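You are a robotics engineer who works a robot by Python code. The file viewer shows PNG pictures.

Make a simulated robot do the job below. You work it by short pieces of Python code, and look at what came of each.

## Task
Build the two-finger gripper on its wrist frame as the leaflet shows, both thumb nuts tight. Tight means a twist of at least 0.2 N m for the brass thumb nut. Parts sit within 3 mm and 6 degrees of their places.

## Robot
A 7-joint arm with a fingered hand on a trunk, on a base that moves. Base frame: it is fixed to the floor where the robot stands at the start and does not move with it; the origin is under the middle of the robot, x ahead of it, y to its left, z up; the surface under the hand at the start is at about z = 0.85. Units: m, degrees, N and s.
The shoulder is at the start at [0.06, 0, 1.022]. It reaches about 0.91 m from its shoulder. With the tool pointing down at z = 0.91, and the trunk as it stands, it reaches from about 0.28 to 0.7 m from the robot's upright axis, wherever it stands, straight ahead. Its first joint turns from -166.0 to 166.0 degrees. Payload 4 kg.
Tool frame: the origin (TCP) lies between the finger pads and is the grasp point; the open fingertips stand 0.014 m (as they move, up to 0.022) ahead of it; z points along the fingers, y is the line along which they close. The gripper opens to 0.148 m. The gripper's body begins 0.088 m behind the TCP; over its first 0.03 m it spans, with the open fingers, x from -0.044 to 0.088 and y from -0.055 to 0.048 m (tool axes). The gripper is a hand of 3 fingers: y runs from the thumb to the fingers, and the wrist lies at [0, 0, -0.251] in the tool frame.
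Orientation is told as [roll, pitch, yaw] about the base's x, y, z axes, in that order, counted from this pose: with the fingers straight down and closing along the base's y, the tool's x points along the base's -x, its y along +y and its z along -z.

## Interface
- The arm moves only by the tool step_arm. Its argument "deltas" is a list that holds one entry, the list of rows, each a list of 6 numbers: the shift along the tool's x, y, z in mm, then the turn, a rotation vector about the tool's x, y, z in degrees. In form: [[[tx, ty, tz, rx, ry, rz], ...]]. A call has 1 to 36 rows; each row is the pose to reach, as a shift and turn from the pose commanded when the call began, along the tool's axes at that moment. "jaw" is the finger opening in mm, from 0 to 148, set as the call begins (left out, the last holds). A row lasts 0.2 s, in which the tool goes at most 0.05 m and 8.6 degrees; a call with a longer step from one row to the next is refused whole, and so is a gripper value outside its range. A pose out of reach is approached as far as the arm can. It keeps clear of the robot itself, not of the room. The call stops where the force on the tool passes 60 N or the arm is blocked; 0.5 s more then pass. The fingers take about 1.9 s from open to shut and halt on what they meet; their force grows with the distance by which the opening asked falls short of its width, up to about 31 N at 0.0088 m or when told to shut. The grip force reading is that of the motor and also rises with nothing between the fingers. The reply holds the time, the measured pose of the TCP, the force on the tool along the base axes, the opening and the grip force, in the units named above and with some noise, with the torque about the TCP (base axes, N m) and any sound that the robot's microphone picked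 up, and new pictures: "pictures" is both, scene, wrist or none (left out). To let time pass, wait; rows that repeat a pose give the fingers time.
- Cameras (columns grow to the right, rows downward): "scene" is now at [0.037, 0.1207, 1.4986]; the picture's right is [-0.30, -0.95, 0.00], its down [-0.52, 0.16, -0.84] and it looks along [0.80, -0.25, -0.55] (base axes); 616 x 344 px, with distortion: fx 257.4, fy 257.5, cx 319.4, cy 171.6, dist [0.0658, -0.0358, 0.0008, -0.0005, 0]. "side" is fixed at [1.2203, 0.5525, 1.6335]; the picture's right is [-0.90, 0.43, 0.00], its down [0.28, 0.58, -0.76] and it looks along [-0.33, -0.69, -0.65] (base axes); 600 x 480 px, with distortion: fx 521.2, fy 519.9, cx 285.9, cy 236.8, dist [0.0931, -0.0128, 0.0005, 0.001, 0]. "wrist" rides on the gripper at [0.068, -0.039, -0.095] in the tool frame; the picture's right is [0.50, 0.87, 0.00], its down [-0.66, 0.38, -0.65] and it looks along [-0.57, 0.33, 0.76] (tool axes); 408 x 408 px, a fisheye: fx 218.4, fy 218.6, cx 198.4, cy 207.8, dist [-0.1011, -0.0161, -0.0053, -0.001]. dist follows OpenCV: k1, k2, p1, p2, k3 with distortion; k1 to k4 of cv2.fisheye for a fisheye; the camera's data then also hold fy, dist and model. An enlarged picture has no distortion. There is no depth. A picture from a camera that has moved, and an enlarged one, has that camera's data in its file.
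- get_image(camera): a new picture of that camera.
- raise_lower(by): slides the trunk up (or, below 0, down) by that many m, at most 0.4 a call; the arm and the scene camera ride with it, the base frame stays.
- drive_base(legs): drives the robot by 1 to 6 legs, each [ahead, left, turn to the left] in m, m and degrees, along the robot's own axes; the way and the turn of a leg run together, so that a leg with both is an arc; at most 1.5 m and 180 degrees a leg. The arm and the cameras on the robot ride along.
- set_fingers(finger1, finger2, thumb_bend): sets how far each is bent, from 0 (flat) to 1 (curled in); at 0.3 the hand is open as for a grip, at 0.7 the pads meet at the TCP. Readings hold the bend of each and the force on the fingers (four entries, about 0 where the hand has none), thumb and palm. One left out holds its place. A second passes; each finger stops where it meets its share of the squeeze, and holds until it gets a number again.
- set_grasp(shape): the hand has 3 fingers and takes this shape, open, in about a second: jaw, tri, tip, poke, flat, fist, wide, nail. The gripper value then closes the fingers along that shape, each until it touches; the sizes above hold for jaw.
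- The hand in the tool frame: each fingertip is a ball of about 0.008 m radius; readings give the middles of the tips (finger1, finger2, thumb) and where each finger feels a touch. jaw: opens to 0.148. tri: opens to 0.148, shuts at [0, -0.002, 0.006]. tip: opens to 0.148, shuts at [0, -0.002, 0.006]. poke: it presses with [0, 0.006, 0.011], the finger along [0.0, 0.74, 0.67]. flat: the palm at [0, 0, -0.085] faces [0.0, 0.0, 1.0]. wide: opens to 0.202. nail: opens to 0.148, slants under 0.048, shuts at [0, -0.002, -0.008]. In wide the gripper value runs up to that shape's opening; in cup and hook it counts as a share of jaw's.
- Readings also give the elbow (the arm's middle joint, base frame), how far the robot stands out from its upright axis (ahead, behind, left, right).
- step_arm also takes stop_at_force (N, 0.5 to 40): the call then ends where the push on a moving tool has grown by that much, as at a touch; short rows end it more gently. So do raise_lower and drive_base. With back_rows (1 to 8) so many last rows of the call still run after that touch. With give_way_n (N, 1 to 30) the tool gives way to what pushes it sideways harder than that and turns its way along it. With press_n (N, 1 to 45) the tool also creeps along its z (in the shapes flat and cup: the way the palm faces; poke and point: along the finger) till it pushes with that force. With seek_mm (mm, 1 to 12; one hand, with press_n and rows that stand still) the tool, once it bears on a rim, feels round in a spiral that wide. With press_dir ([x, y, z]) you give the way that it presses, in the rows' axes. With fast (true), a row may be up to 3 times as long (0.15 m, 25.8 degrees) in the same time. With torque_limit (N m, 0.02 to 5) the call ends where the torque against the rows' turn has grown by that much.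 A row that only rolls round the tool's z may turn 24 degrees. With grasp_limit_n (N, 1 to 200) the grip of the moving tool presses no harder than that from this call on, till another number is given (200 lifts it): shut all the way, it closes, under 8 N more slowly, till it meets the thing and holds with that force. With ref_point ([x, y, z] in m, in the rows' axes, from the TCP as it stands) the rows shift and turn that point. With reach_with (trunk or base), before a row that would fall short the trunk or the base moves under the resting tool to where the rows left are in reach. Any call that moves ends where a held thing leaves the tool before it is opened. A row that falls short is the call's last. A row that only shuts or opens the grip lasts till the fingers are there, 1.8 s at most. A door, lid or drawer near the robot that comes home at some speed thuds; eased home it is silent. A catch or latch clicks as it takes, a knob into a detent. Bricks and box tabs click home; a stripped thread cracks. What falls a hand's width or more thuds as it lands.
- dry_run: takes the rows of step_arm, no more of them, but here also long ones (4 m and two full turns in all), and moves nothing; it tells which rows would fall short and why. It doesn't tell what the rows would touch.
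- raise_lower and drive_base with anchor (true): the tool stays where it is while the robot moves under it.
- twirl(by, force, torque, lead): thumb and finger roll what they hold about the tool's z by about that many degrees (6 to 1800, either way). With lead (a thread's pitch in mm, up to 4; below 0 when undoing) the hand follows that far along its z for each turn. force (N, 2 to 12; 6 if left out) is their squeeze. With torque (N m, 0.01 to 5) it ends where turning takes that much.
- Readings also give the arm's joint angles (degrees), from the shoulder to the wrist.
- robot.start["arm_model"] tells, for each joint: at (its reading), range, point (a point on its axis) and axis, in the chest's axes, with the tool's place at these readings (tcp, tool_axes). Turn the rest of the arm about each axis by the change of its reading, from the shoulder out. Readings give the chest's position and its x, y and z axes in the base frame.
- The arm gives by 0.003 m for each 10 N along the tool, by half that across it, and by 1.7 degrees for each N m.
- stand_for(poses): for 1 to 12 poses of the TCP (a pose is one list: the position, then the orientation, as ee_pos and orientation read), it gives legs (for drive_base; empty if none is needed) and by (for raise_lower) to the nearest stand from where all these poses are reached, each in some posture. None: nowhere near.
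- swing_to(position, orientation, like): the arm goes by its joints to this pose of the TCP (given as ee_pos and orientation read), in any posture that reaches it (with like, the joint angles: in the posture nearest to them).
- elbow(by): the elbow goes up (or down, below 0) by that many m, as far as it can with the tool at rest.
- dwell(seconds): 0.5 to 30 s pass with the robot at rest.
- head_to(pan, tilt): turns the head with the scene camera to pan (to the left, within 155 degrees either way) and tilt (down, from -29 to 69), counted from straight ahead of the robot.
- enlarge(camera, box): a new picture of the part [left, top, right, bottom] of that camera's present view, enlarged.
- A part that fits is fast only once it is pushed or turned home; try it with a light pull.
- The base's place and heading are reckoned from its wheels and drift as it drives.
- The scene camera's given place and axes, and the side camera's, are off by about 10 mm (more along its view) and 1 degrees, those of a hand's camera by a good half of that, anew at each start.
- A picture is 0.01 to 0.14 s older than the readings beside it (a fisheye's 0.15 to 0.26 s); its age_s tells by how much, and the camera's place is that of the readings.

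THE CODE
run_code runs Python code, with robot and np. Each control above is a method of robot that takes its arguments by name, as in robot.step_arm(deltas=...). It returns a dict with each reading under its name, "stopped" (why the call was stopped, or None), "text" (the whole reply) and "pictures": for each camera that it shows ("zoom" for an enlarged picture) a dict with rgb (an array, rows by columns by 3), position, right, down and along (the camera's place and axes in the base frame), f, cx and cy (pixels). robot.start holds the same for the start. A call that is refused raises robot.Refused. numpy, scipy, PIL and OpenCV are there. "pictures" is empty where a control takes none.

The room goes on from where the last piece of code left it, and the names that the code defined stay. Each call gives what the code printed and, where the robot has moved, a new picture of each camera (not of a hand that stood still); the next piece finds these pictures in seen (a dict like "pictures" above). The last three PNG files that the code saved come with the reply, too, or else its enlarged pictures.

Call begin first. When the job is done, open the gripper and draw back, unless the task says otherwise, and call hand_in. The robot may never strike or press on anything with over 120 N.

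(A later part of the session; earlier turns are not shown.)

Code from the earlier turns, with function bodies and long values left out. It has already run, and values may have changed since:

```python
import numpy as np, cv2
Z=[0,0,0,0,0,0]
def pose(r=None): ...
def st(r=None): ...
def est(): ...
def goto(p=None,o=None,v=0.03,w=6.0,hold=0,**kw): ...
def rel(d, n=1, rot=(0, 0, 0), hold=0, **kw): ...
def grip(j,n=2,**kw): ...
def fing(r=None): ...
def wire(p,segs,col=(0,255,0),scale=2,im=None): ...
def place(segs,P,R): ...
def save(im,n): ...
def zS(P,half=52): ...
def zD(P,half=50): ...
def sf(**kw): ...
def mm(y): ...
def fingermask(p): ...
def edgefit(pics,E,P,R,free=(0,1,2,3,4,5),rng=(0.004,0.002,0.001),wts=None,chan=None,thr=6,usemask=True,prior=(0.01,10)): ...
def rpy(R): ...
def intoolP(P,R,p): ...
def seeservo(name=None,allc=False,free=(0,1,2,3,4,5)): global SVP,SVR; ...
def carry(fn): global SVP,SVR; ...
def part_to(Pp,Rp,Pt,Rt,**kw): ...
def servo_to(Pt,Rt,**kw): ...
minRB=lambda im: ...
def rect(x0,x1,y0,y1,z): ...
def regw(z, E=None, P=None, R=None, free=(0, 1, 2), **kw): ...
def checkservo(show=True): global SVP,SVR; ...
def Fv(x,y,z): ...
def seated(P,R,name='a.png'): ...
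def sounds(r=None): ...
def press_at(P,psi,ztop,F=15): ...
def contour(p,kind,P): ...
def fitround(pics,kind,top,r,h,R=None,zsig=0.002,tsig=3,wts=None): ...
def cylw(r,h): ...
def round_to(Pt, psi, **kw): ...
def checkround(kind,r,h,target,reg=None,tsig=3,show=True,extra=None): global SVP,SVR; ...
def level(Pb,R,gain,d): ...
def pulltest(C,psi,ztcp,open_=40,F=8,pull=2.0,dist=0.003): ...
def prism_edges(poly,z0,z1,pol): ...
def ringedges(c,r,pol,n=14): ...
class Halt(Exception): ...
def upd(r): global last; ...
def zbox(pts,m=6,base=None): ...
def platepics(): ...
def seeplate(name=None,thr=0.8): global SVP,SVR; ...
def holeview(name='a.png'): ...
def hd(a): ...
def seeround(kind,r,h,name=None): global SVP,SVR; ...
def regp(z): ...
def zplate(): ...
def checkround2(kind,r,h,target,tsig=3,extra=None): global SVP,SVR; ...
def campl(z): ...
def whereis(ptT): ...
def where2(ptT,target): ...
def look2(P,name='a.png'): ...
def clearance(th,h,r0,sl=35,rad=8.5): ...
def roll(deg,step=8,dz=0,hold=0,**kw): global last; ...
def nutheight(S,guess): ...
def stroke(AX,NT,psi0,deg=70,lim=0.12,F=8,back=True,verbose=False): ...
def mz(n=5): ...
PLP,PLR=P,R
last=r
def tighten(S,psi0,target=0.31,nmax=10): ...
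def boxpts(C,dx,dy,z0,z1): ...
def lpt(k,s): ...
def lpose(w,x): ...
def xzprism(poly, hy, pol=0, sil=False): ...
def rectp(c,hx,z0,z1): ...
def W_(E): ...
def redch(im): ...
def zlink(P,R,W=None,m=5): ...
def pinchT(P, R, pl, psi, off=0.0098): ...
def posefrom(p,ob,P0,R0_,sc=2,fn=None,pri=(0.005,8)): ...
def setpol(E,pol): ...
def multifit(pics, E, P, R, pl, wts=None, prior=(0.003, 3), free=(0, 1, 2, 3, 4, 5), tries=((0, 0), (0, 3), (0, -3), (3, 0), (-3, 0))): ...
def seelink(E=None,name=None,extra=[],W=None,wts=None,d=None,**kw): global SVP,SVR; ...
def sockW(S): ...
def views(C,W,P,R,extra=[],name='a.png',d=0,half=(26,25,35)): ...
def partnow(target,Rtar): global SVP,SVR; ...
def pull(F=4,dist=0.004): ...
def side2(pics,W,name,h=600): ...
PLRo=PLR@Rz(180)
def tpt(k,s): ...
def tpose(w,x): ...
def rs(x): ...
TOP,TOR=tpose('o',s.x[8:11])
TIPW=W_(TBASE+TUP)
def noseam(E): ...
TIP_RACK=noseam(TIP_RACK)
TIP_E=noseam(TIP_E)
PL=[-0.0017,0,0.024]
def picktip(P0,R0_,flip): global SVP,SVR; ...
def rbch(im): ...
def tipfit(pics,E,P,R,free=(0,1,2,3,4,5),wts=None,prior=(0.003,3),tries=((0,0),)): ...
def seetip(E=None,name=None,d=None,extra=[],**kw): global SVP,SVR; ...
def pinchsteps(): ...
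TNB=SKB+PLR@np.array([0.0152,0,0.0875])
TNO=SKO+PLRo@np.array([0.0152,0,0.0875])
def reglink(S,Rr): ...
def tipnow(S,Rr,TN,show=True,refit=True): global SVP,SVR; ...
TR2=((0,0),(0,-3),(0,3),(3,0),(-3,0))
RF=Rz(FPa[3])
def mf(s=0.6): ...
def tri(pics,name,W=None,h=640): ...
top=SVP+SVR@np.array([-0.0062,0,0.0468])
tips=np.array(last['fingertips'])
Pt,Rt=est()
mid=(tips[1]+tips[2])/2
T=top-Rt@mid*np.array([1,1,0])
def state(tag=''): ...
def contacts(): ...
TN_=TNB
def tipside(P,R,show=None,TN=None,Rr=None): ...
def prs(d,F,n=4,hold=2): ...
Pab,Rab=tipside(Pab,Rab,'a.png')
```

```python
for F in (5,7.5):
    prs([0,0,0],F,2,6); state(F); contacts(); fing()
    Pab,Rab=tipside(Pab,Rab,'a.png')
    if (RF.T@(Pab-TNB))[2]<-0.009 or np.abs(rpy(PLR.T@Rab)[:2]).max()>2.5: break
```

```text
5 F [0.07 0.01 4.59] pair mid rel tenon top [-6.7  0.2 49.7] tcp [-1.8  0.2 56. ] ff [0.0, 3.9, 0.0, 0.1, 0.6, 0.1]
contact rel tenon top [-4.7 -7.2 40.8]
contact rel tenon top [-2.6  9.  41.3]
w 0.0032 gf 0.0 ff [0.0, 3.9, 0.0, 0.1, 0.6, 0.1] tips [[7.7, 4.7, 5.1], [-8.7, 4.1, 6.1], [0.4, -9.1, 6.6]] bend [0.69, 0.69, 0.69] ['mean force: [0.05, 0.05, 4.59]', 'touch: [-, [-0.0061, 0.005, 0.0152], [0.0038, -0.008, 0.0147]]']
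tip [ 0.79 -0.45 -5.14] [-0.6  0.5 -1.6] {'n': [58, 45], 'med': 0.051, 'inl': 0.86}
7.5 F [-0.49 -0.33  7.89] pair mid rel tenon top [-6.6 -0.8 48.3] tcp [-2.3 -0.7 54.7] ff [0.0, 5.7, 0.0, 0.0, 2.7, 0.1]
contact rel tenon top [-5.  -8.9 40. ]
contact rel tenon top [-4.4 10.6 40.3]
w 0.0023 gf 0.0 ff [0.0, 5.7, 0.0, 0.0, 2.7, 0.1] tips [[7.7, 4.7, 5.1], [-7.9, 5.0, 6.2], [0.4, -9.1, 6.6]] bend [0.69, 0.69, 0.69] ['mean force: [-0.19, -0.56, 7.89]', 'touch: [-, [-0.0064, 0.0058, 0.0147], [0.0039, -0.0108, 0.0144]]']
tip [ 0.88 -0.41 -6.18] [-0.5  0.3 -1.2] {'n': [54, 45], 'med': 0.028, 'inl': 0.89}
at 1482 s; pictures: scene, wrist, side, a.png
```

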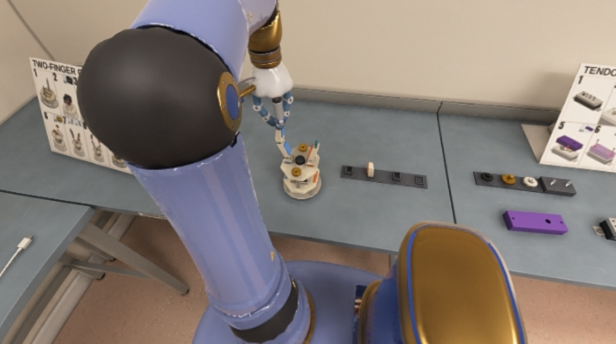

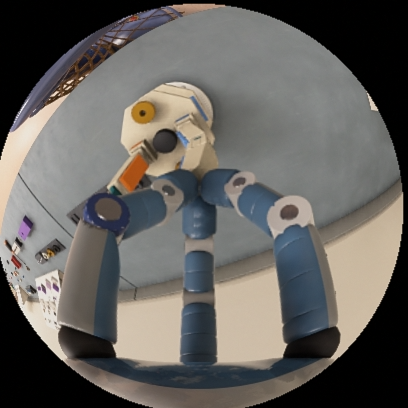

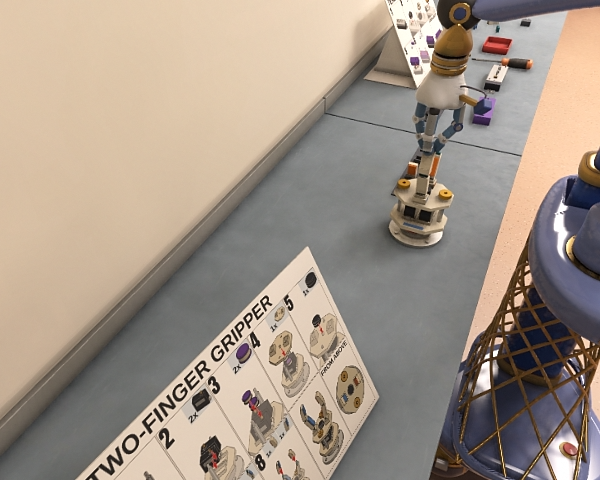

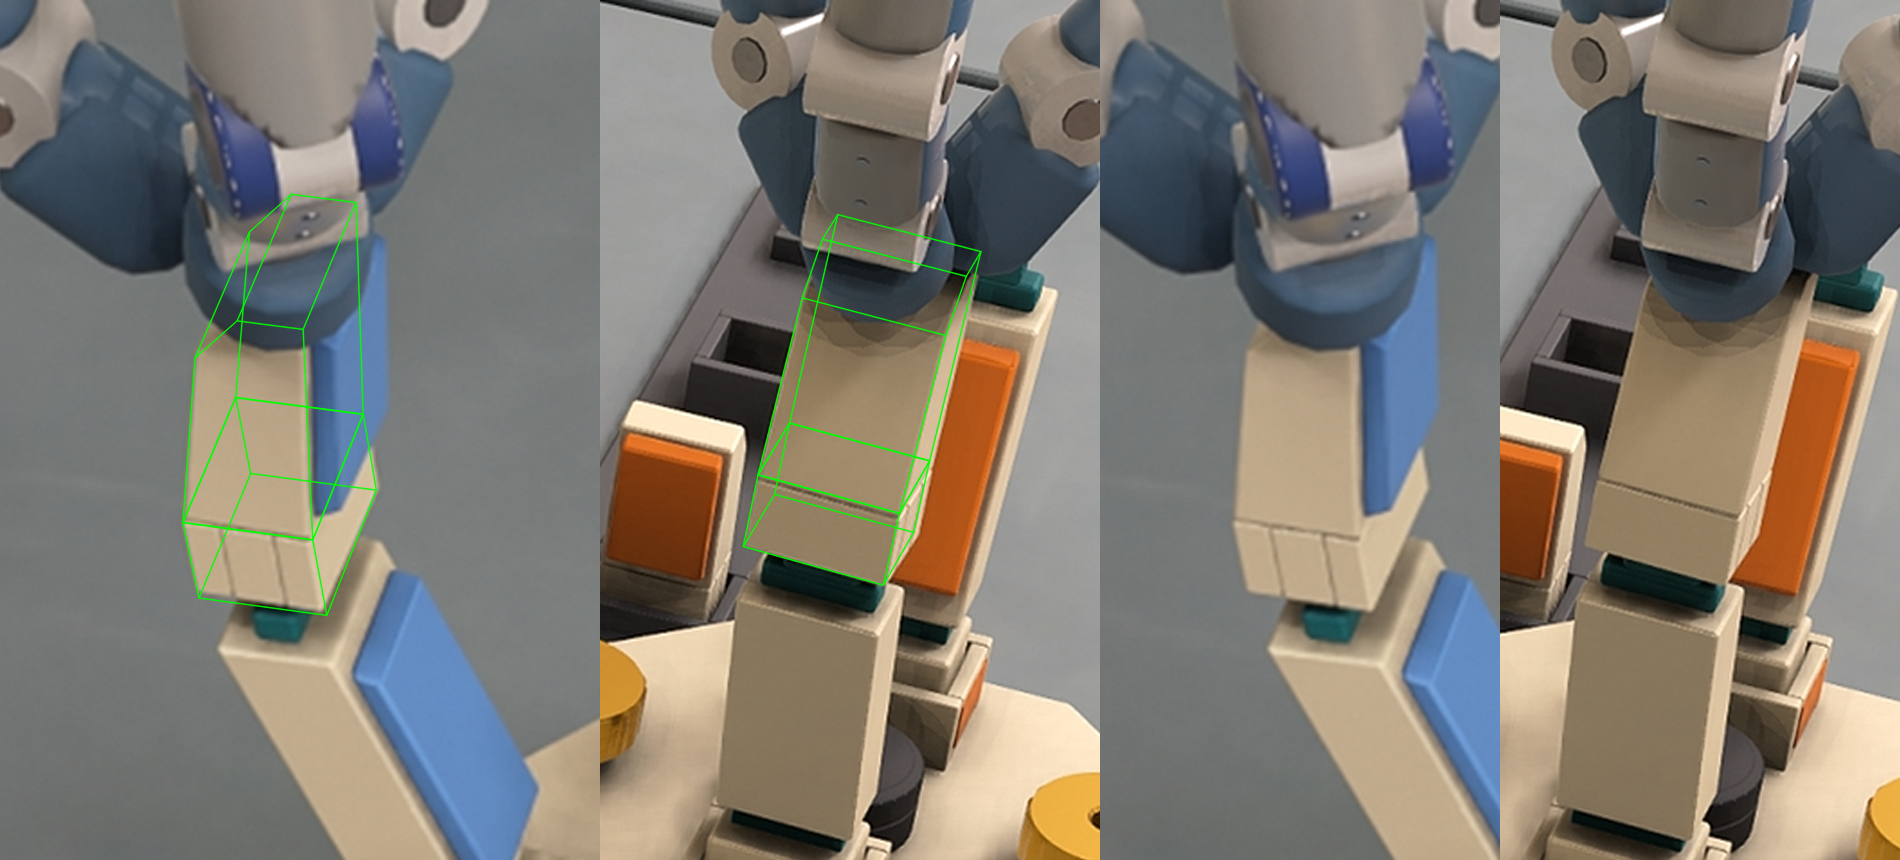

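```python
for F in (11,14):
    prs([0,0,0],F,2,6); state(F); contacts(); fing()
    Pab,Rab=tipside(Pab-[0,0,0.001],Rab,'a.png')
    if (RF.T@(Pab-TNB))[2]<-0.0105 or np.abs(rpy(PLR.T@Rab)[:2]).max()>2.5: break
```

```text
>>> heard: snap at 1484.5
11 F [-1.12 -0.07  8.81] pair mid rel tenon top [-6.6 -0.2 44.6] tcp [-2.3 -0.1 51. ] ff [0.0, 4.5, 0.0, 0.1, 4.1, 0.0]
contact rel tenon top [-4.8 -8.5 36.2]
contact rel tenon top [-4.2 11.4 35.8]
w 0.0024 gf 0.1 ff [0.0, 4.5, 0.0, 0.1, 4.1, 0.0] tips [[7.7, 4.7, 5.1], [-7.9, 5.0, 6.2], [0.4, -9.1, 6.6]] bend [0.69, 0.69, 0.69] ['mean force: [-0.84, -0.74, 8.81]', 'touch: [-, [-0.0064, 0.006, 0.0148], [0.0041, -0.0109, 0.0151]]']
tip [ 0.66 -0.14 -9.3 ] [ 0.1 -0.1 -3.9] {'n': [57, 26], 'med': 0.025, 'inl': 0.94}
14 F [-2.14 -0.37 14.08] pair mid rel tenon top [-6.5 -0.2 44.4] tcp [-2.2 -0.1 50.5] ff [0.0, 6.9, 0.0, 0.1, 7.1, 0.1]
contact rel tenon top [-3.5 -8.1 36.2]
contact rel tenon top [-3.2 11.  35.8]
w 0.0027 gf 0.1 ff [0.0, 6.9, 0.0, 0.1, 7.1, 0.1] tips [[7.7, 4.7, 5.1], [-7.5, 5.2, 6.3], [0.0, -9.6, 5.9]] bend [0.69, 0.7, 0.69] ['mean force: [-1.47, -1.6, 14.08]', 'touch: [-, [-0.0051, 0.0061, 0.0144], [0.0047, -0.0102, 0.0147]]']
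tip [  0.72  -0.23 -10.66] [-0.4  1.7 -3.1] {'n': [46, 40], 'med': 0.018, 'inl': 0.91}
at 1487 s; pictures: scene, wrist, side, a.png
```

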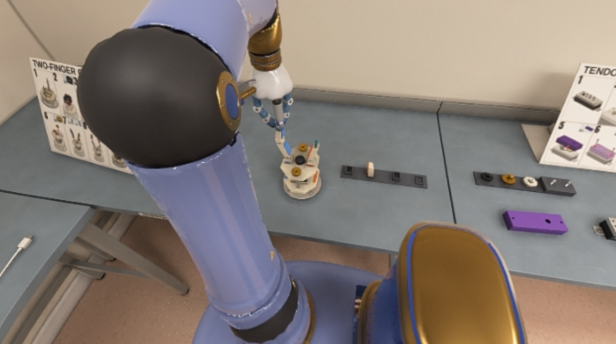

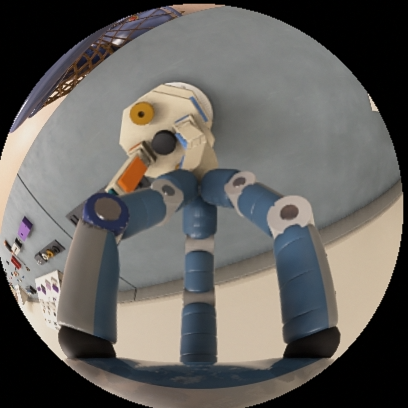

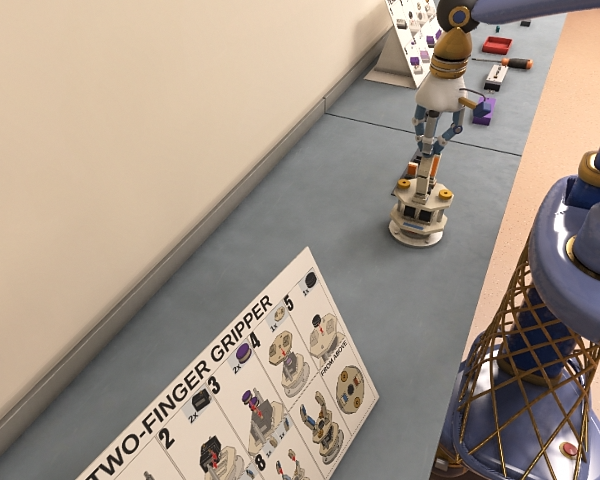

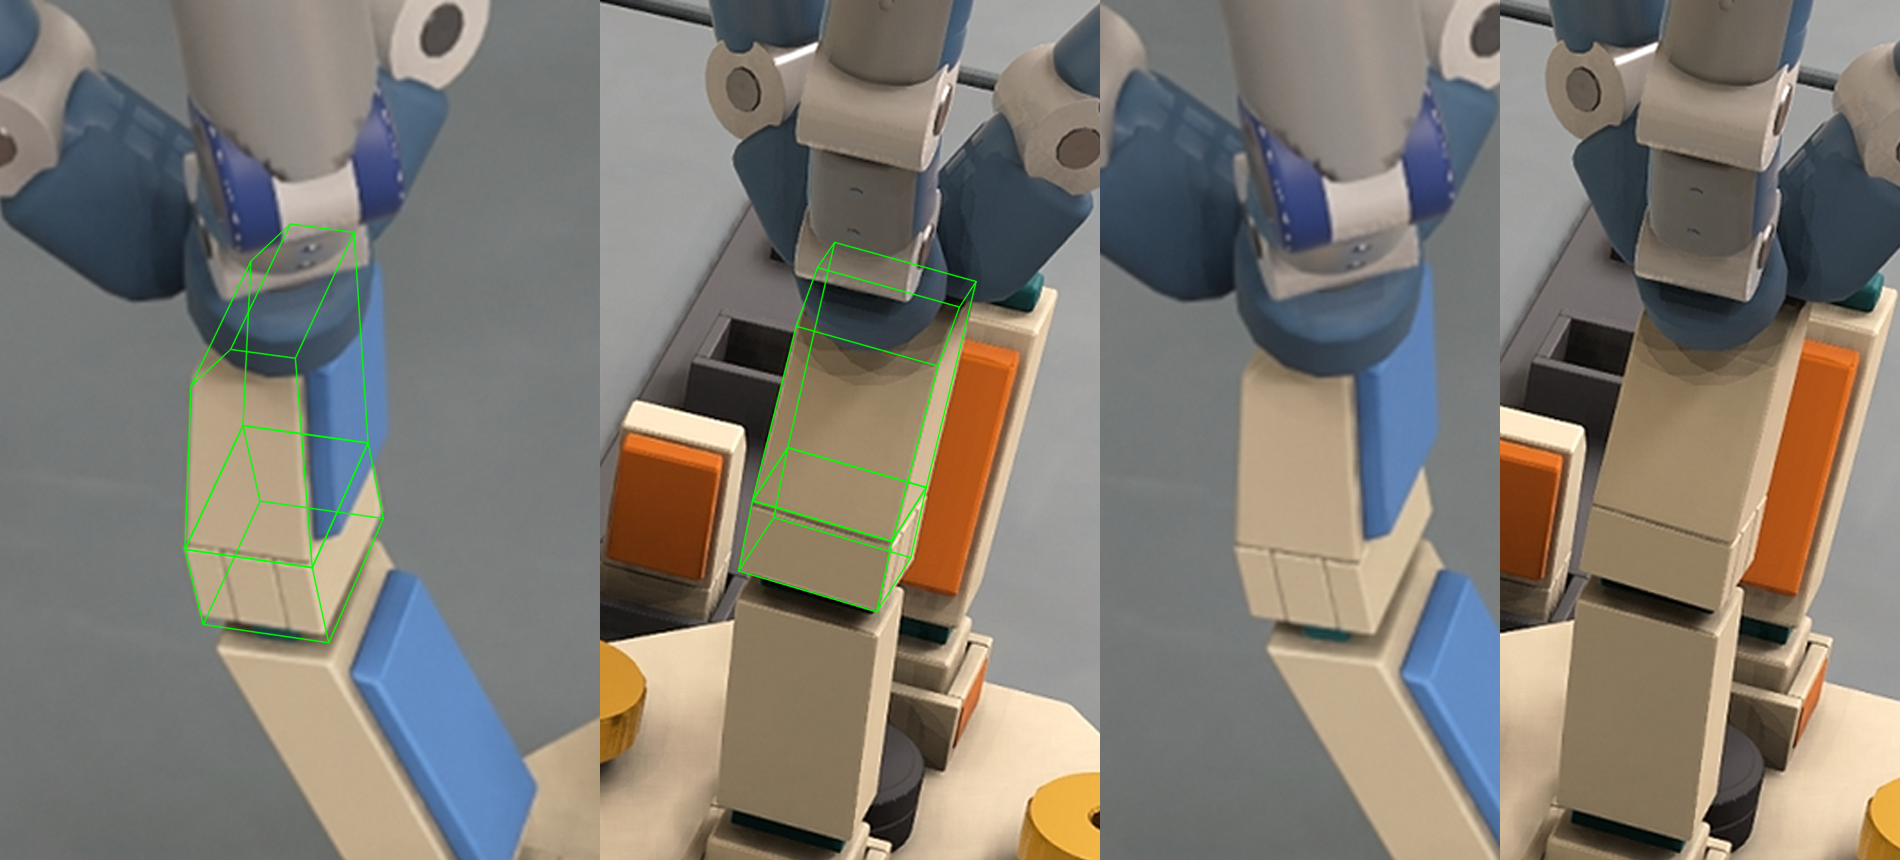

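```python
rel([0,0,0.015],5); state()
Pab,Rab=tipside(Pab,Rab,'a.png')
upd(robot.step_arm(deltas=[[Z]*6],jaw=46)); fing()
PB_=TNB-[0,0,0.0107]
T=pinchT(PB_,PLR,PL,-112.25); print(T,est()[0])
goto([T[0],T[1],est()[0][2]],[0,0,-112.25],v=0.01,stop_at_force=2)
goto(T,[0,0,-112.25],v=0.012,stop_at_force=1.5); state(); fing()
```

```text
F [-0.08  0.03  0.17] pair mid rel tenon top [-7.4 -2.3 53. ] tcp [-2.2 -1.7 58.6] ff [0.0, 0.1, 0.1, 0.1, 0.0, 0.1]
tip [  0.49  -0.4  -10.36] [-0.4  0.3 -2.1] {'n': [51, 47], 'med': 0.025, 'inl': 0.87}
w 0.0464 gf 0.1 ff [0.0, 0.0, 0.1, 0.0, 0.0, 0.0] tips [[27.0, 14.7, 6.2], [-25.7, 14.9, 6.0], [-0.2, -31.7, 6.0]] bend [0.58, 0.58, 0.57] ['mean force: [0.02, -0.12, -0.03]']
[ 0.5845 -0.1368  1.0686] [ 0.5774 -0.1445  1.1078]
 F [-0.06 -0.06 -0.05] pair mid rel tenon top [-6.6  1.2 12.9] tcp [ 8.8  0.4 19. ] ff [0.1, 0.0, 0.0, 0.0, 0.0, 0.0]
w 0.0464 gf 0.1 ff [0.1, 0.0, 0.0, 0.0, 0.0, 0.0] tips [[27.0, 14.7, 6.2], [-25.7, 14.9, 6.0], [-0.2, -31.7, 6.0]] bend [0.58, 0.58, 0.57] ['mean force: [-0.01, -0.08, -0.05]']
at 1494 s; pictures: scene, wrist, side, a.png
```

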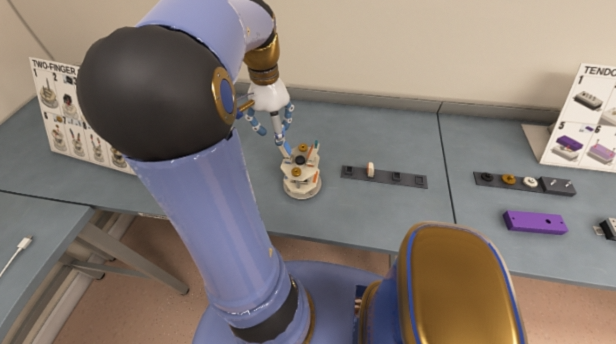

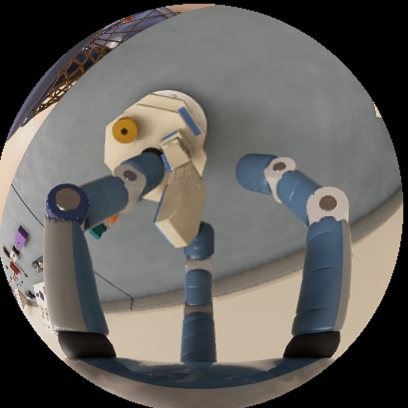

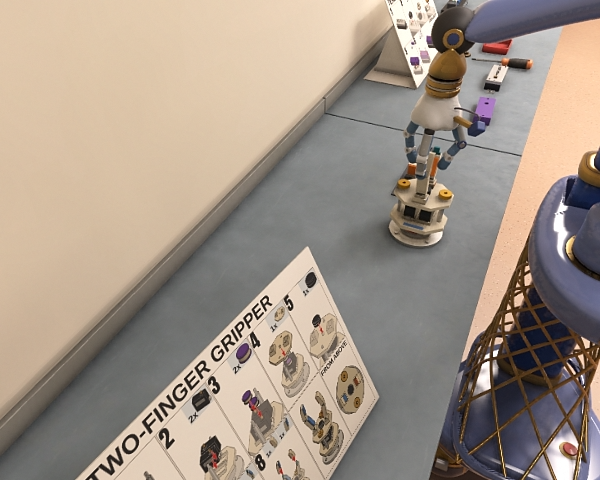

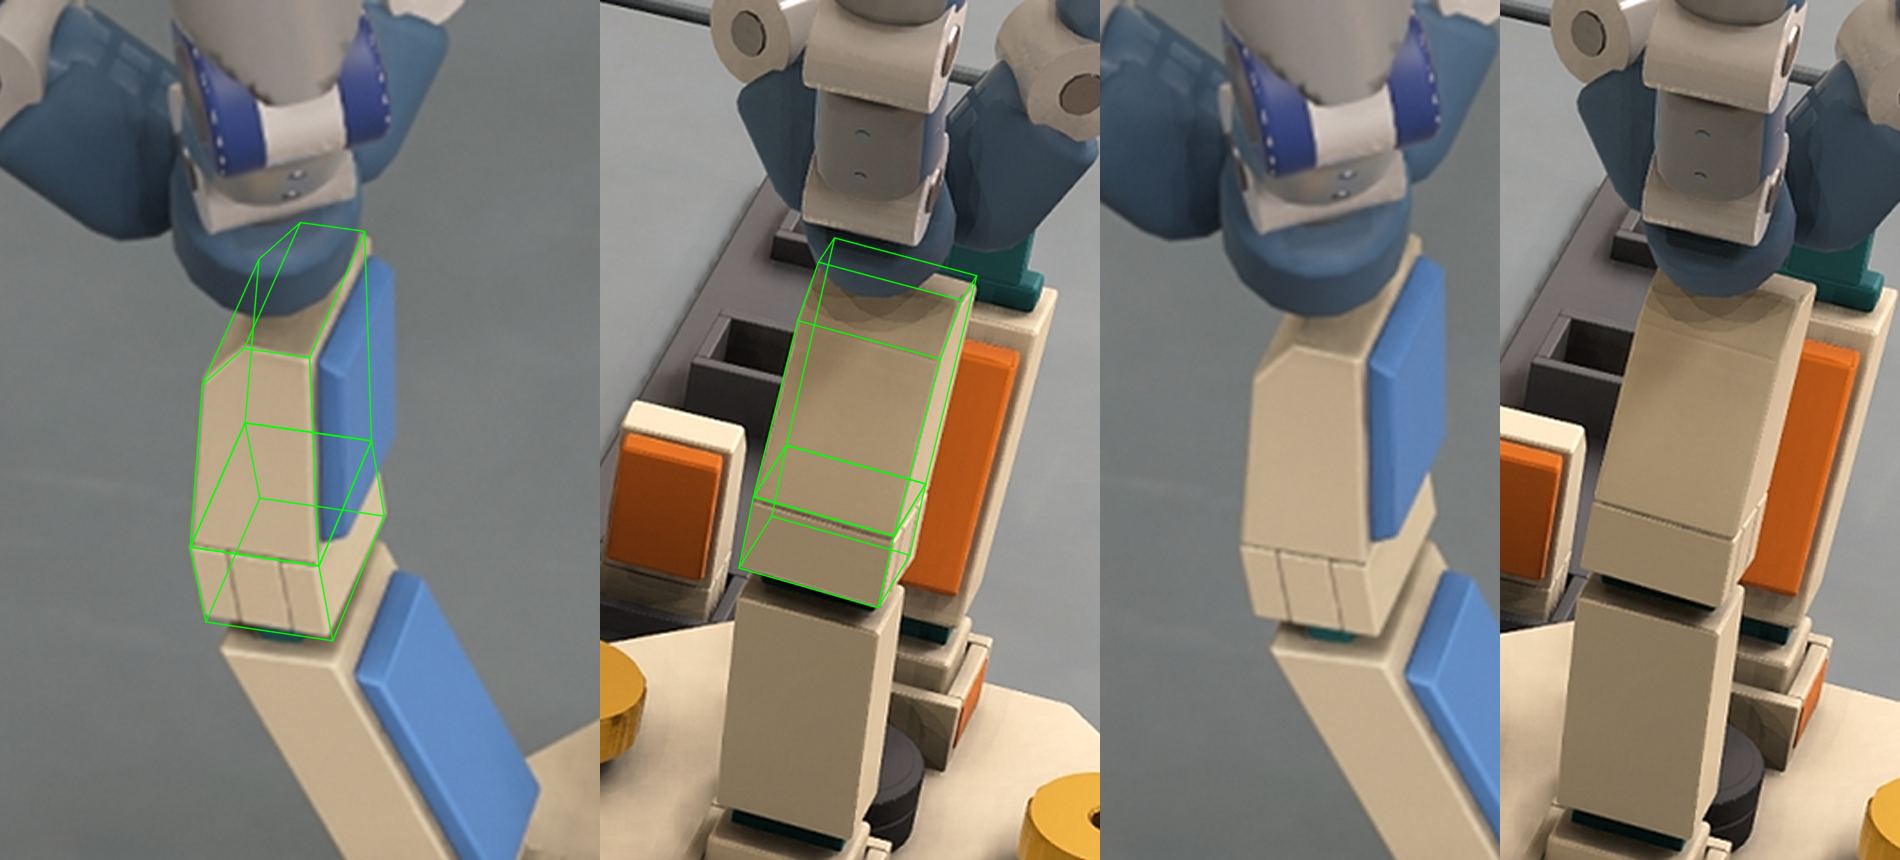

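```python
pinchsteps(); state()
pull(2.5,0.003); state()
Pq,Rq=tipside(Pab,Rab)
rel([0,0,-0.0008],2)
for b in (0.635,0.61,0.575): sf(finger2=b,thumb_bend=b)
state()
P,R=est(); goto(P+[0,0,0.06],[0,0,-112.25],v=0.02,stop_at_force=2)
Pab,Rab=tipside(Pab,Rab,'a.png')
print(TOP,rpy(TOR),TNO,rpy(PLRo))
```

```text
w 0.0333 gf 0.1 ff [0.0, 0.0, 0.0, 0.0, 0.1, 0.0] tips [[27.0, 14.7, 6.2], [-20.8, 12.5, 5.9], [-0.1, -25.1, 6.6]] bend [0.58, 0.61, 0.6] ['mean force: [0.18, -0.03, -0.21]']
w 0.0319 gf 0.1 ff [0.0, 0.1, 0.0, 0.1, 0.0, 0.0] tips [[27.0, 14.7, 6.2], [-20.1, 11.2, 5.2], [-0.1, -22.7, 6.0]] bend [0.58, 0.62, 0.61] ['mean force: [-0.02, -0.1, -0.05]']
w 0.0304 gf 1.0 ff [0.0, 1.4, 0.0, 0.0, 0.5, 0.1] tips [[27.0, 14.7, 6.2], [-17.5, 9.7, 5.9], [-0.9, -21.2, 6.3]] bend [0.58, 0.63, 0.62] ['mean force: [-0.02, -0.32, 0.26]', 'touch: [-, [-0.0142, 0.0054, 0.0063], [-0.0039, -0.0148, 0.0064]]']
w 0.0296 gf 2.2 ff [0.0, 1.9, 0.1, 0.1, 1.8, 0.0] tips [[27.0, 14.7, 6.2], [-16.7, 8.8, 5.4], [0.3, -19.9, 5.8]] bend [0.58, 0.63, 0.64] ['mean force: [-0.21, -0.86, 0.64]', 'touch: [-, [-0.0135, 0.0047, 0.0062], [-0.0036, -0.0152, 0.0062]]']
w 0.0287 gf 4.1 ff [0.0, 4.5, 0.1, 0.0, 3.9, 0.0] tips [[27.0, 14.7, 6.2], [-18.5, 9.8, 6.5], [-0.2, -19.2, 6.5]] bend [0.58, 0.63, 0.64] ['mean force: [-1.21, 0.29, 1.08]', 'touch: [-, [-0.0149, 0.005, 0.0075], [-0.0034, -0.0138, 0.0056]]']
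w 0.0267 gf 8.7 ff [0.1, 7.3, 0.0, 0.1, 10.0, 0.0] tips [[27.0, 14.7, 6.2], [-17.1, 11.6, 7.4], [-0.3, -16.1, 6.9]] bend [0.58, 0.63, 0.67] ['mean force: [-1.28, 0.14, 1.98]', 'touch: [-, [-0.0136, 0.0075, 0.0069], [-0.0042, -0.0128, 0.0072]]']
 F [-1.46  2.89  1.24] pair mid rel tenon top [-0.8 -1.8 12.1] tcp [ 7.8  0.6 19.3] ff [0.1, 7.3, 0.1, 0.1, 9.8, 0.0]
STOPPED: stopped in row 4: the force on the tool changed by as much as was aske
pull: force [-3.02  1.22  1.13] -> [-2.59  1.18 -0.05] rise 0.4 mm
 F [-1.64  2.75 -0.16] pair mid rel tenon top [-1.1 -1.9 12.5] tcp [ 7.5  0.5 19.7] ff [0.0, 7.2, 0.0, 0.0, 9.5, 0.1]
tip [-0.14 -0.69 -9.02] [-2.5  7.8 -6.1] {'n': [35, 13], 'med': 0.097, 'inl': 0.8}
 F [ 0.04 -0.    0.04] pair mid rel tenon top [-7.2 -0.6 13.3] tcp [ 8.5 -0.3 19.5] ff [0.0, 0.0, 0.1, 0.0, 0.1, 0.1]
tip [  0.45  -0.37 -10.13] [ 0.5  0.9 -1.6] {'n': [58, 46], 'med': 0.024, 'inl': 0.88}
[ 0.4181 -0.3549  0.8545] [   0.        0.     -142.0252] [ 0.5032 -0.199   1.0493] [   0.        0.     -142.5959]
at 1511 s; pictures: scene, wrist, side, a.png
```

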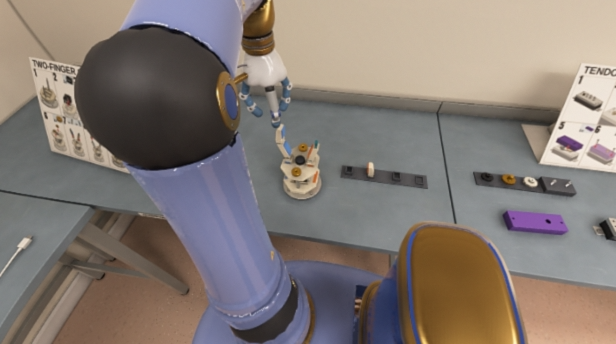

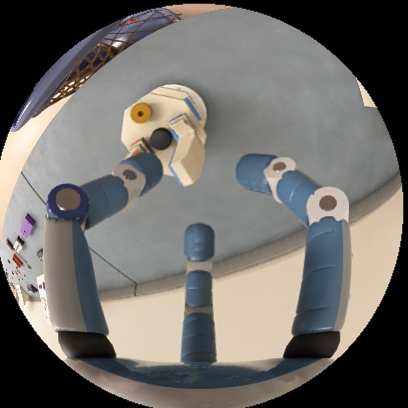

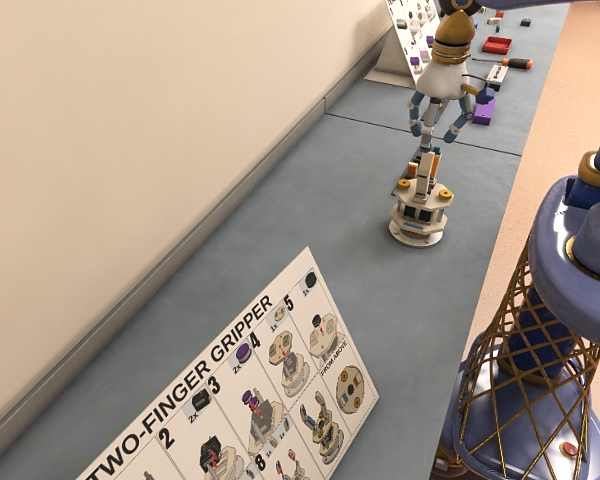

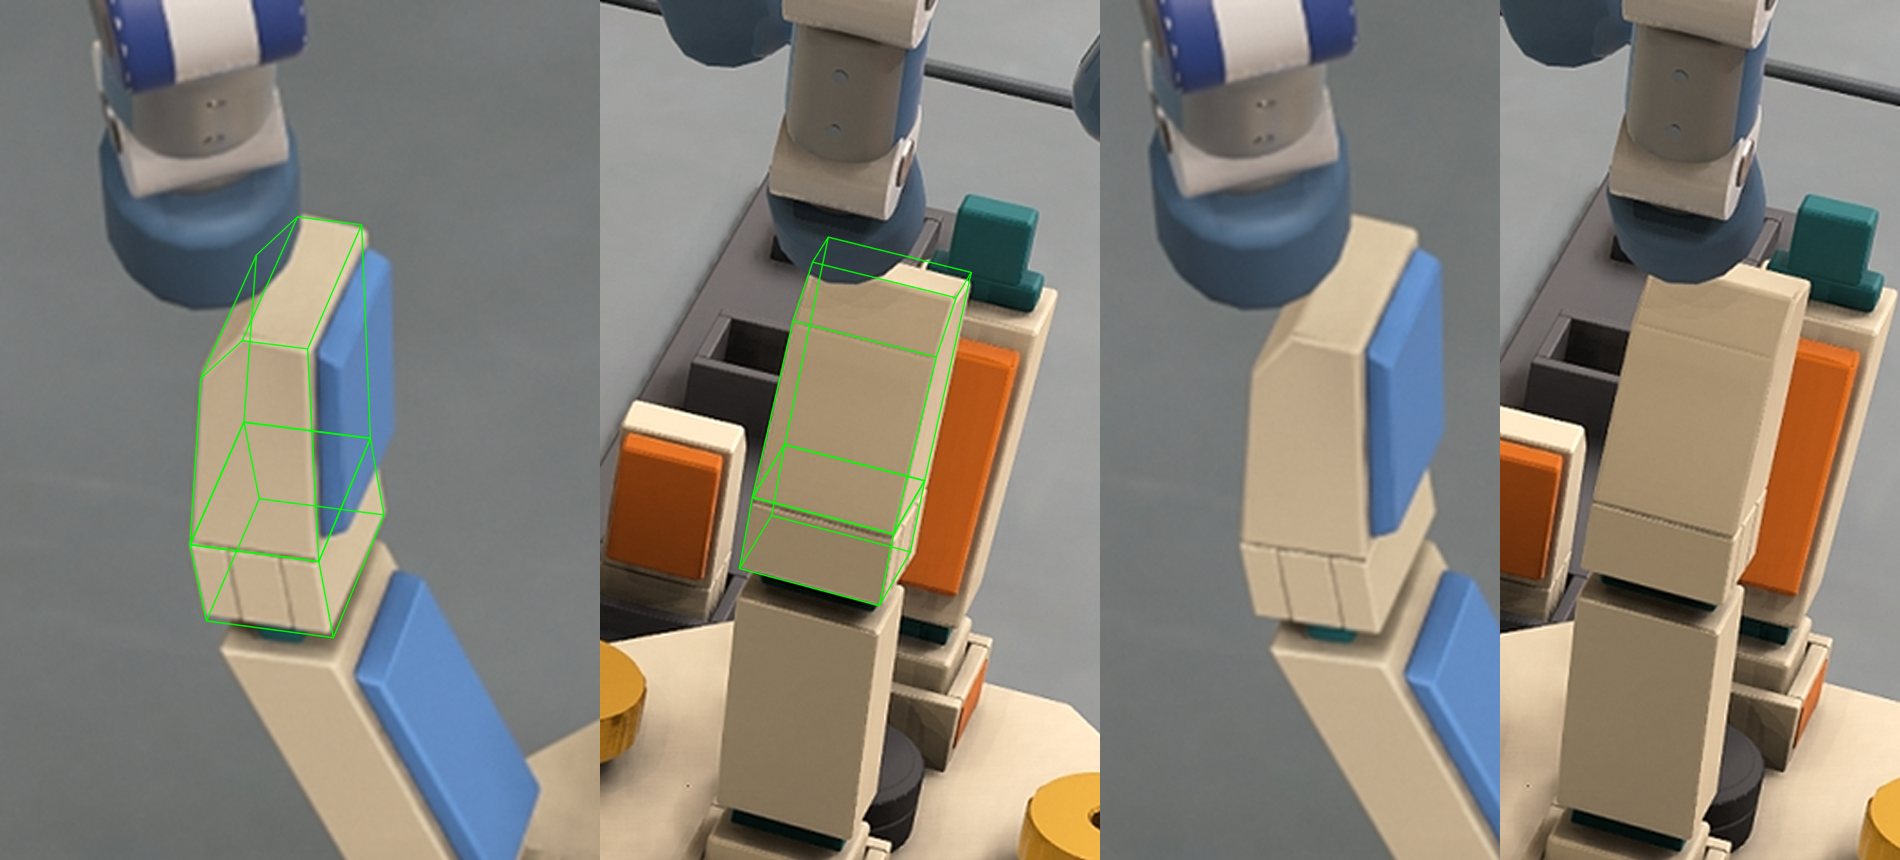

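```python
P,R=est()
upd(robot.step_arm(deltas=[[Z]*3],jaw=46))
psi=rpy(TOR)[2]+180-150; T=pinchT(TOP,TOR,PL,psi); print(psi,T)
goto([P[0],P[1],1.135],[0,0,psi],v=0.02)
goto([T[0],T[1],1.135],[0,0,psi],v=0.05,stop_at_force=3)
goto([T[0],T[1],0.94],[0,0,psi],v=0.04,stop_at_force=3)
goto([T[0],T[1],0.924],[0,0,psi],v=0.008,stop_at_force=2); upd(robot.dwell(seconds=0.5)); st(); fing()
z=zlink(TOP,TOR,TIPW); P1,R1,i=tipfit([z],TIP_RACK,TOP,TOR,free=(0,1,5)); print((P1-TOP)*1000,rpy(R1),i)
P2,R2,i=tipfit([z],TIP_RACK,TOP,TOR,tries=TR2); print((P2-TOP)*1000,rpy(R2),i)
save(np.hstack([wire(z,place(TIPW,P1,R1)),wire(z,place(TIPW,P2,R2))]),'a.png')
```

```text
-112.02519131027415 [ 0.4272 -0.3478  0.8845]
t 1533.5 pos [0.4269, -0.3489, 0.9229] ori [0.4, -0.1, -112.5] F [0.7, 0.1, -0.3] M [0.0, -0.02, -0.03] w 0.0449 gf 0.1 q [84.4, 34.2, -37.0, 98.1, 24.6, 55.6, -69.8]
w 0.0449 gf 0.1 ff [0.0, 0.0, 0.0, 0.0, 0.0, 0.1] tips [[27.0, 14.7, 6.2], [-26.4, 14.4, 6.7], [-0.1, -31.1, 5.7]] bend [0.58, 0.58, 0.58] ['mean force: [0.3, 0.17, 0.4]']
[0.4525 0.5115 0.    ] [   0.        0.     -142.9753] {'n': [48], 'med': 0.041, 'inl': 0.96}
[ 1.2756 -3.765  -2.4402] [   2.8009   -1.3192 -140.9086] {'n': [51], 'med': 0.04, 'inl': 0.95}
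at 1534 s; pictures: scene, wrist, side, a.png
```

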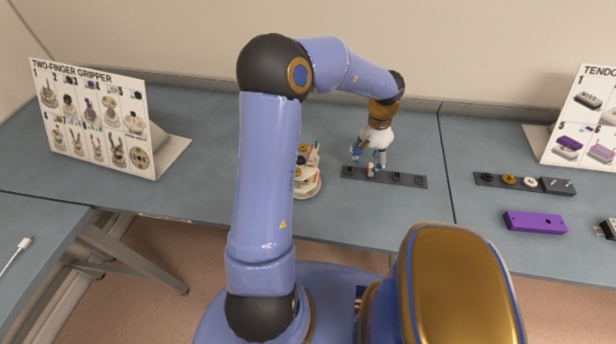

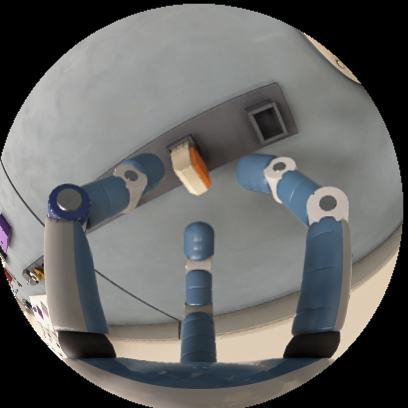

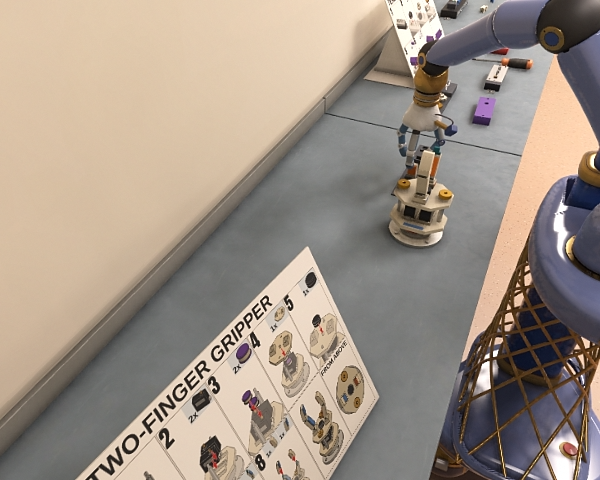

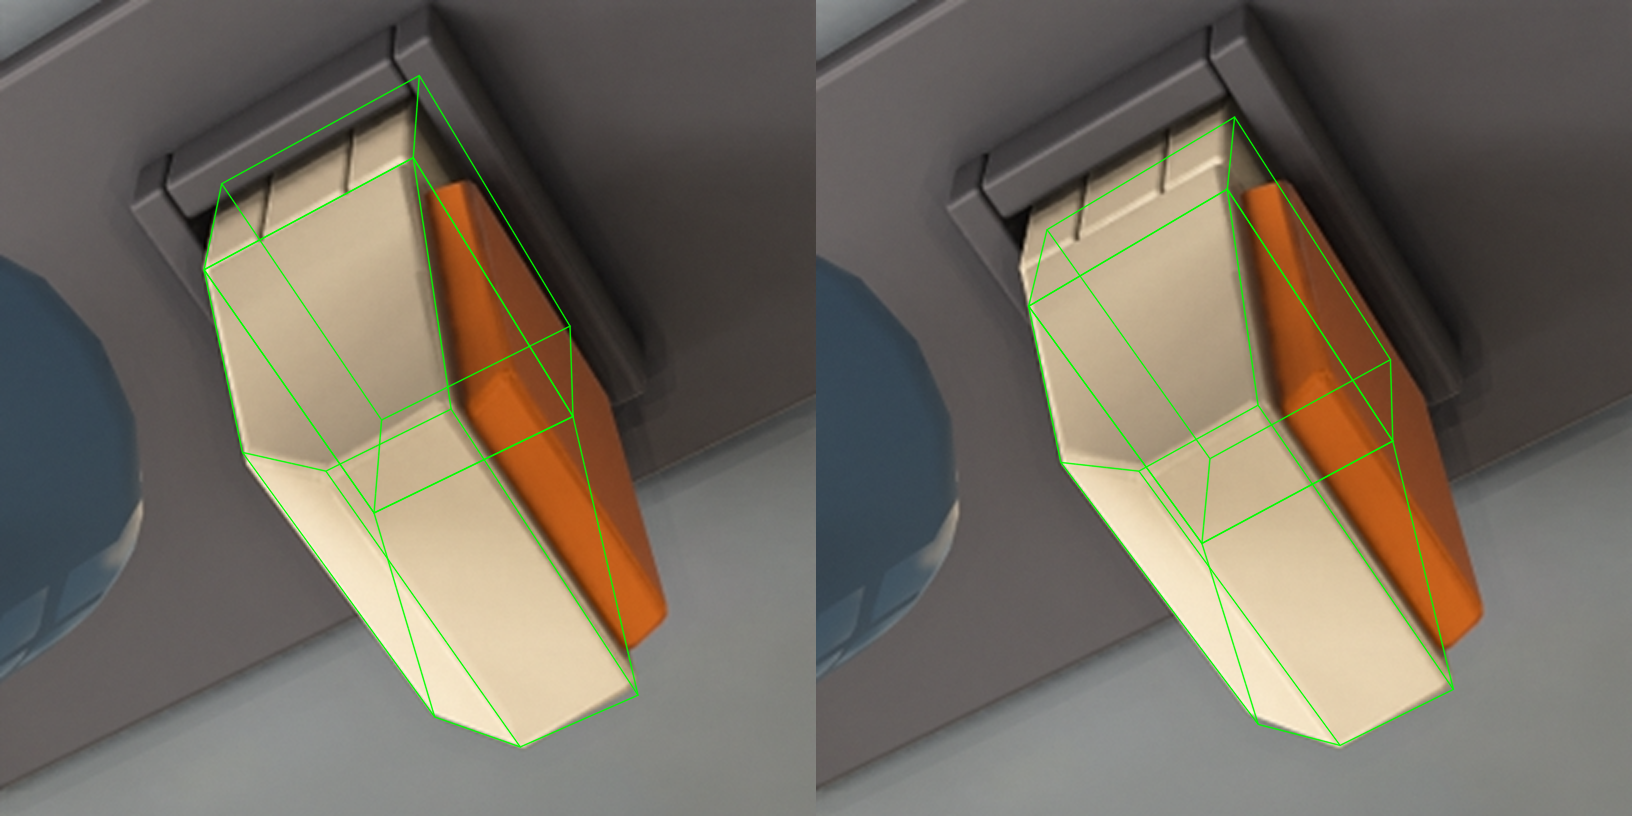

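```python
psi=rpy(R1)[2]+30; T=pinchT(P1,R1,PL,psi)
goto(T,[0,0,psi],v=0.008,stop_at_force=1.5); upd(robot.dwell(seconds=0.5)); st(); fing()
z=zlink(P1,R1,TIPW); P2,R2,i=tipfit([z],TIP_RACK,P1,R1,free=(0,1,2,5)); print((P2-P1)*1000,rpy(R2),i)
sh=pinchT(P2,R2,PL,psi)-z['tcp']; print('want tcp shift (frame axes)',RF.T@sh*1000)
SVP,SVR=P2,R2; save(wire(z,place(TIPW,P2,R2)),'b.png')
```

```text
t 1536.0 pos [0.4275, -0.3476, 0.8848] ori [-0.4, -0.3, -112.9] F [-0.2, 0.2, -1.0] M [-0.02, 0.03, 0.01] w 0.0449 gf 0.0 q [85.4, 37.9, -35.1, 99.8, 26.6, 50.8, -70.6]
w 0.0449 gf 0.0 ff [0.0, 0.1, 0.0, 0.1, 0.1, 0.0] tips [[27.0, 14.7, 6.2], [-26.4, 14.4, 6.7], [-0.1, -31.1, 5.7]] bend [0.58, 0.58, 0.58] ['mean force: [0.19, -0.19, -0.01]']
[0.4249 7.5401 8.9076] [   0.        0.     -141.3947] {'n': [51], 'med': 0.036, 'inl': 0.91}
want tcp shift (frame axes) [5.8562 4.9026 8.4793]
at 1536 s; pictures: scene, wrist, side, b.png
```

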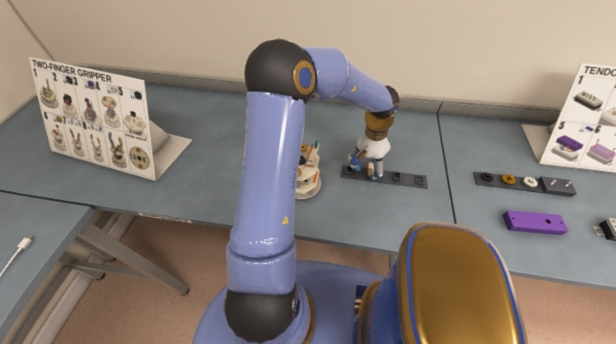

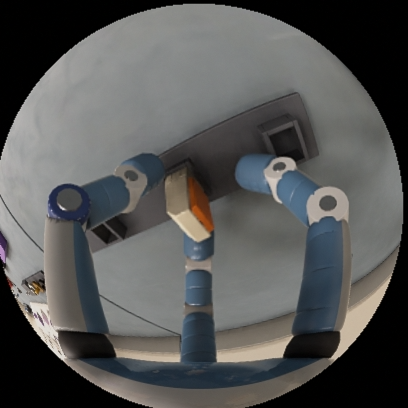

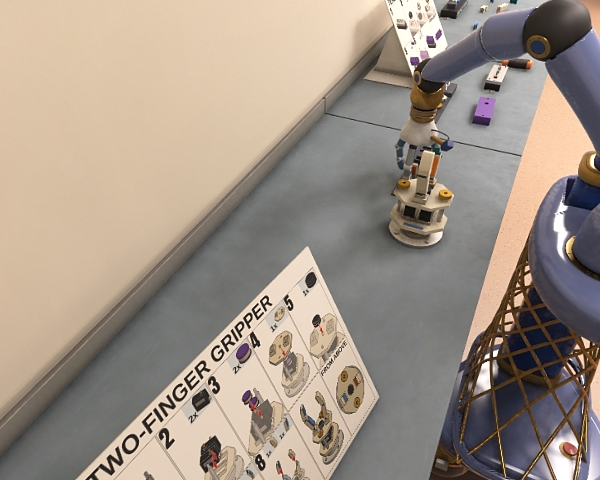

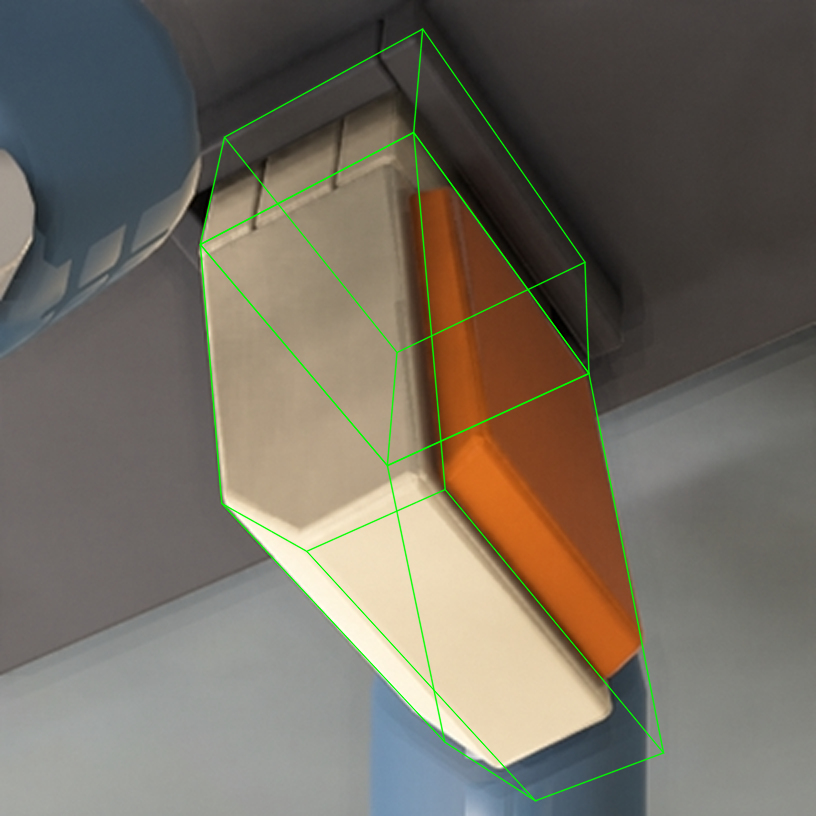

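```python
for e in TIP_E: print((e['a']*1000).round(1),(e['b']*1000).round(1),e['pol'],e['sil'],e.get('both'), any(e is f for f in TIP_RACK))
rbch0=rbch
def orch(I): return rbch0(I)-3.0*np.clip(I[...,0]-I[...,1]*1.25-5,0,None)
im=np.hstack([rbch0(z['rgb'].astype(np.float32)),orch(z['rgb'].astype(np.float32))]); im=np.clip(im*1.5+100,0,255).astype(np.uint8)
rbch=orch
P2,R2,i=tipfit([z],TIP_RACK,P1,R1,free=(0,1,2,5)); print((P2-P1)*1000,rpy(R2),i)
P3,R3,i=tipfit([z],TIP_RACK,P1,R1,free=(0,1,5)); print((P3-P1)*1000,rpy(R3),i)
save(np.dstack([im]*3),'a.png'); save(np.hstack([wire(z,place(TIPW,P2,R2)),wire(z,place(TIPW,P3,R3))]),'b.png')
```

```text
[ -8.  -10.7   0. ] [  8.  -10.7   0. ] -1 True None False
[-8.  10.7  0. ] [ 8.  10.7  0. ] -1 True None False
[ -8.  -10.7   0. ] [-8.  10.7  0. ] -1 True None False
[  8.  -10.7   0. ] [  8.  -10.7  12.7] -1 True None False
[ 8.  10.7  0. ] [ 8.  10.7 12.7] -1 True None False
[  8.  -10.7   0. ] [ 8.  10.7  0. ] -1 True None False
[ -8.  -10.7  12.7] [ -8.  -10.7   0. ] -1 True None False
[-8.  10.7 12.7] [-8.  10.7  0. ] -1 True None False
[  8.  -10.7  12.7] [  2.2 -10.7  40.2] -1 True None True
[ 8.  10.7 12.7] [ 2.2 10.7 40.2] -1 True None True
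[  2.2 -10.7  40.2] [ -3.8 -10.7  46.9] -1 True None True
[ 2.2 10.7 40.2] [-3.8 10.7 46.9] -1 True None True
[  2.2 -10.7  40.2] [ 2.2 10.7 40.2] -1 True None True
[ -3.8 -10.7  46.9] [-11.6 -10.7  46.9] -1 True None True
[-3.8 10.7 46.9] [-11.6  10.7  46.9] -1 True None True
[ -3.8 -10.7  46.9] [-3.8 10.7 46.9] -1 True None True
[-11.6 -10.7  46.9] [ -8.  -10.7  12.7] -1 True None True
[-11.6  10.7  46.9] [-8.  10.7 12.7] -1 True None True
[-11.6 -10.7  46.9] [-11.6  10.7  46.9] -1 True None True
[-0.5595 -1.7871 -1.2283] [   0.       0.    -142.367] {'n': [38], 'med': 0.015, 'inl': 1.0}
[-0.5139 -0.4694  0.    ] [   0.        0.     -142.5817] {'n': [39], 'med': 0.02, 'inl': 0.98}
at 1536 s; pictures: a.png, b.png
```

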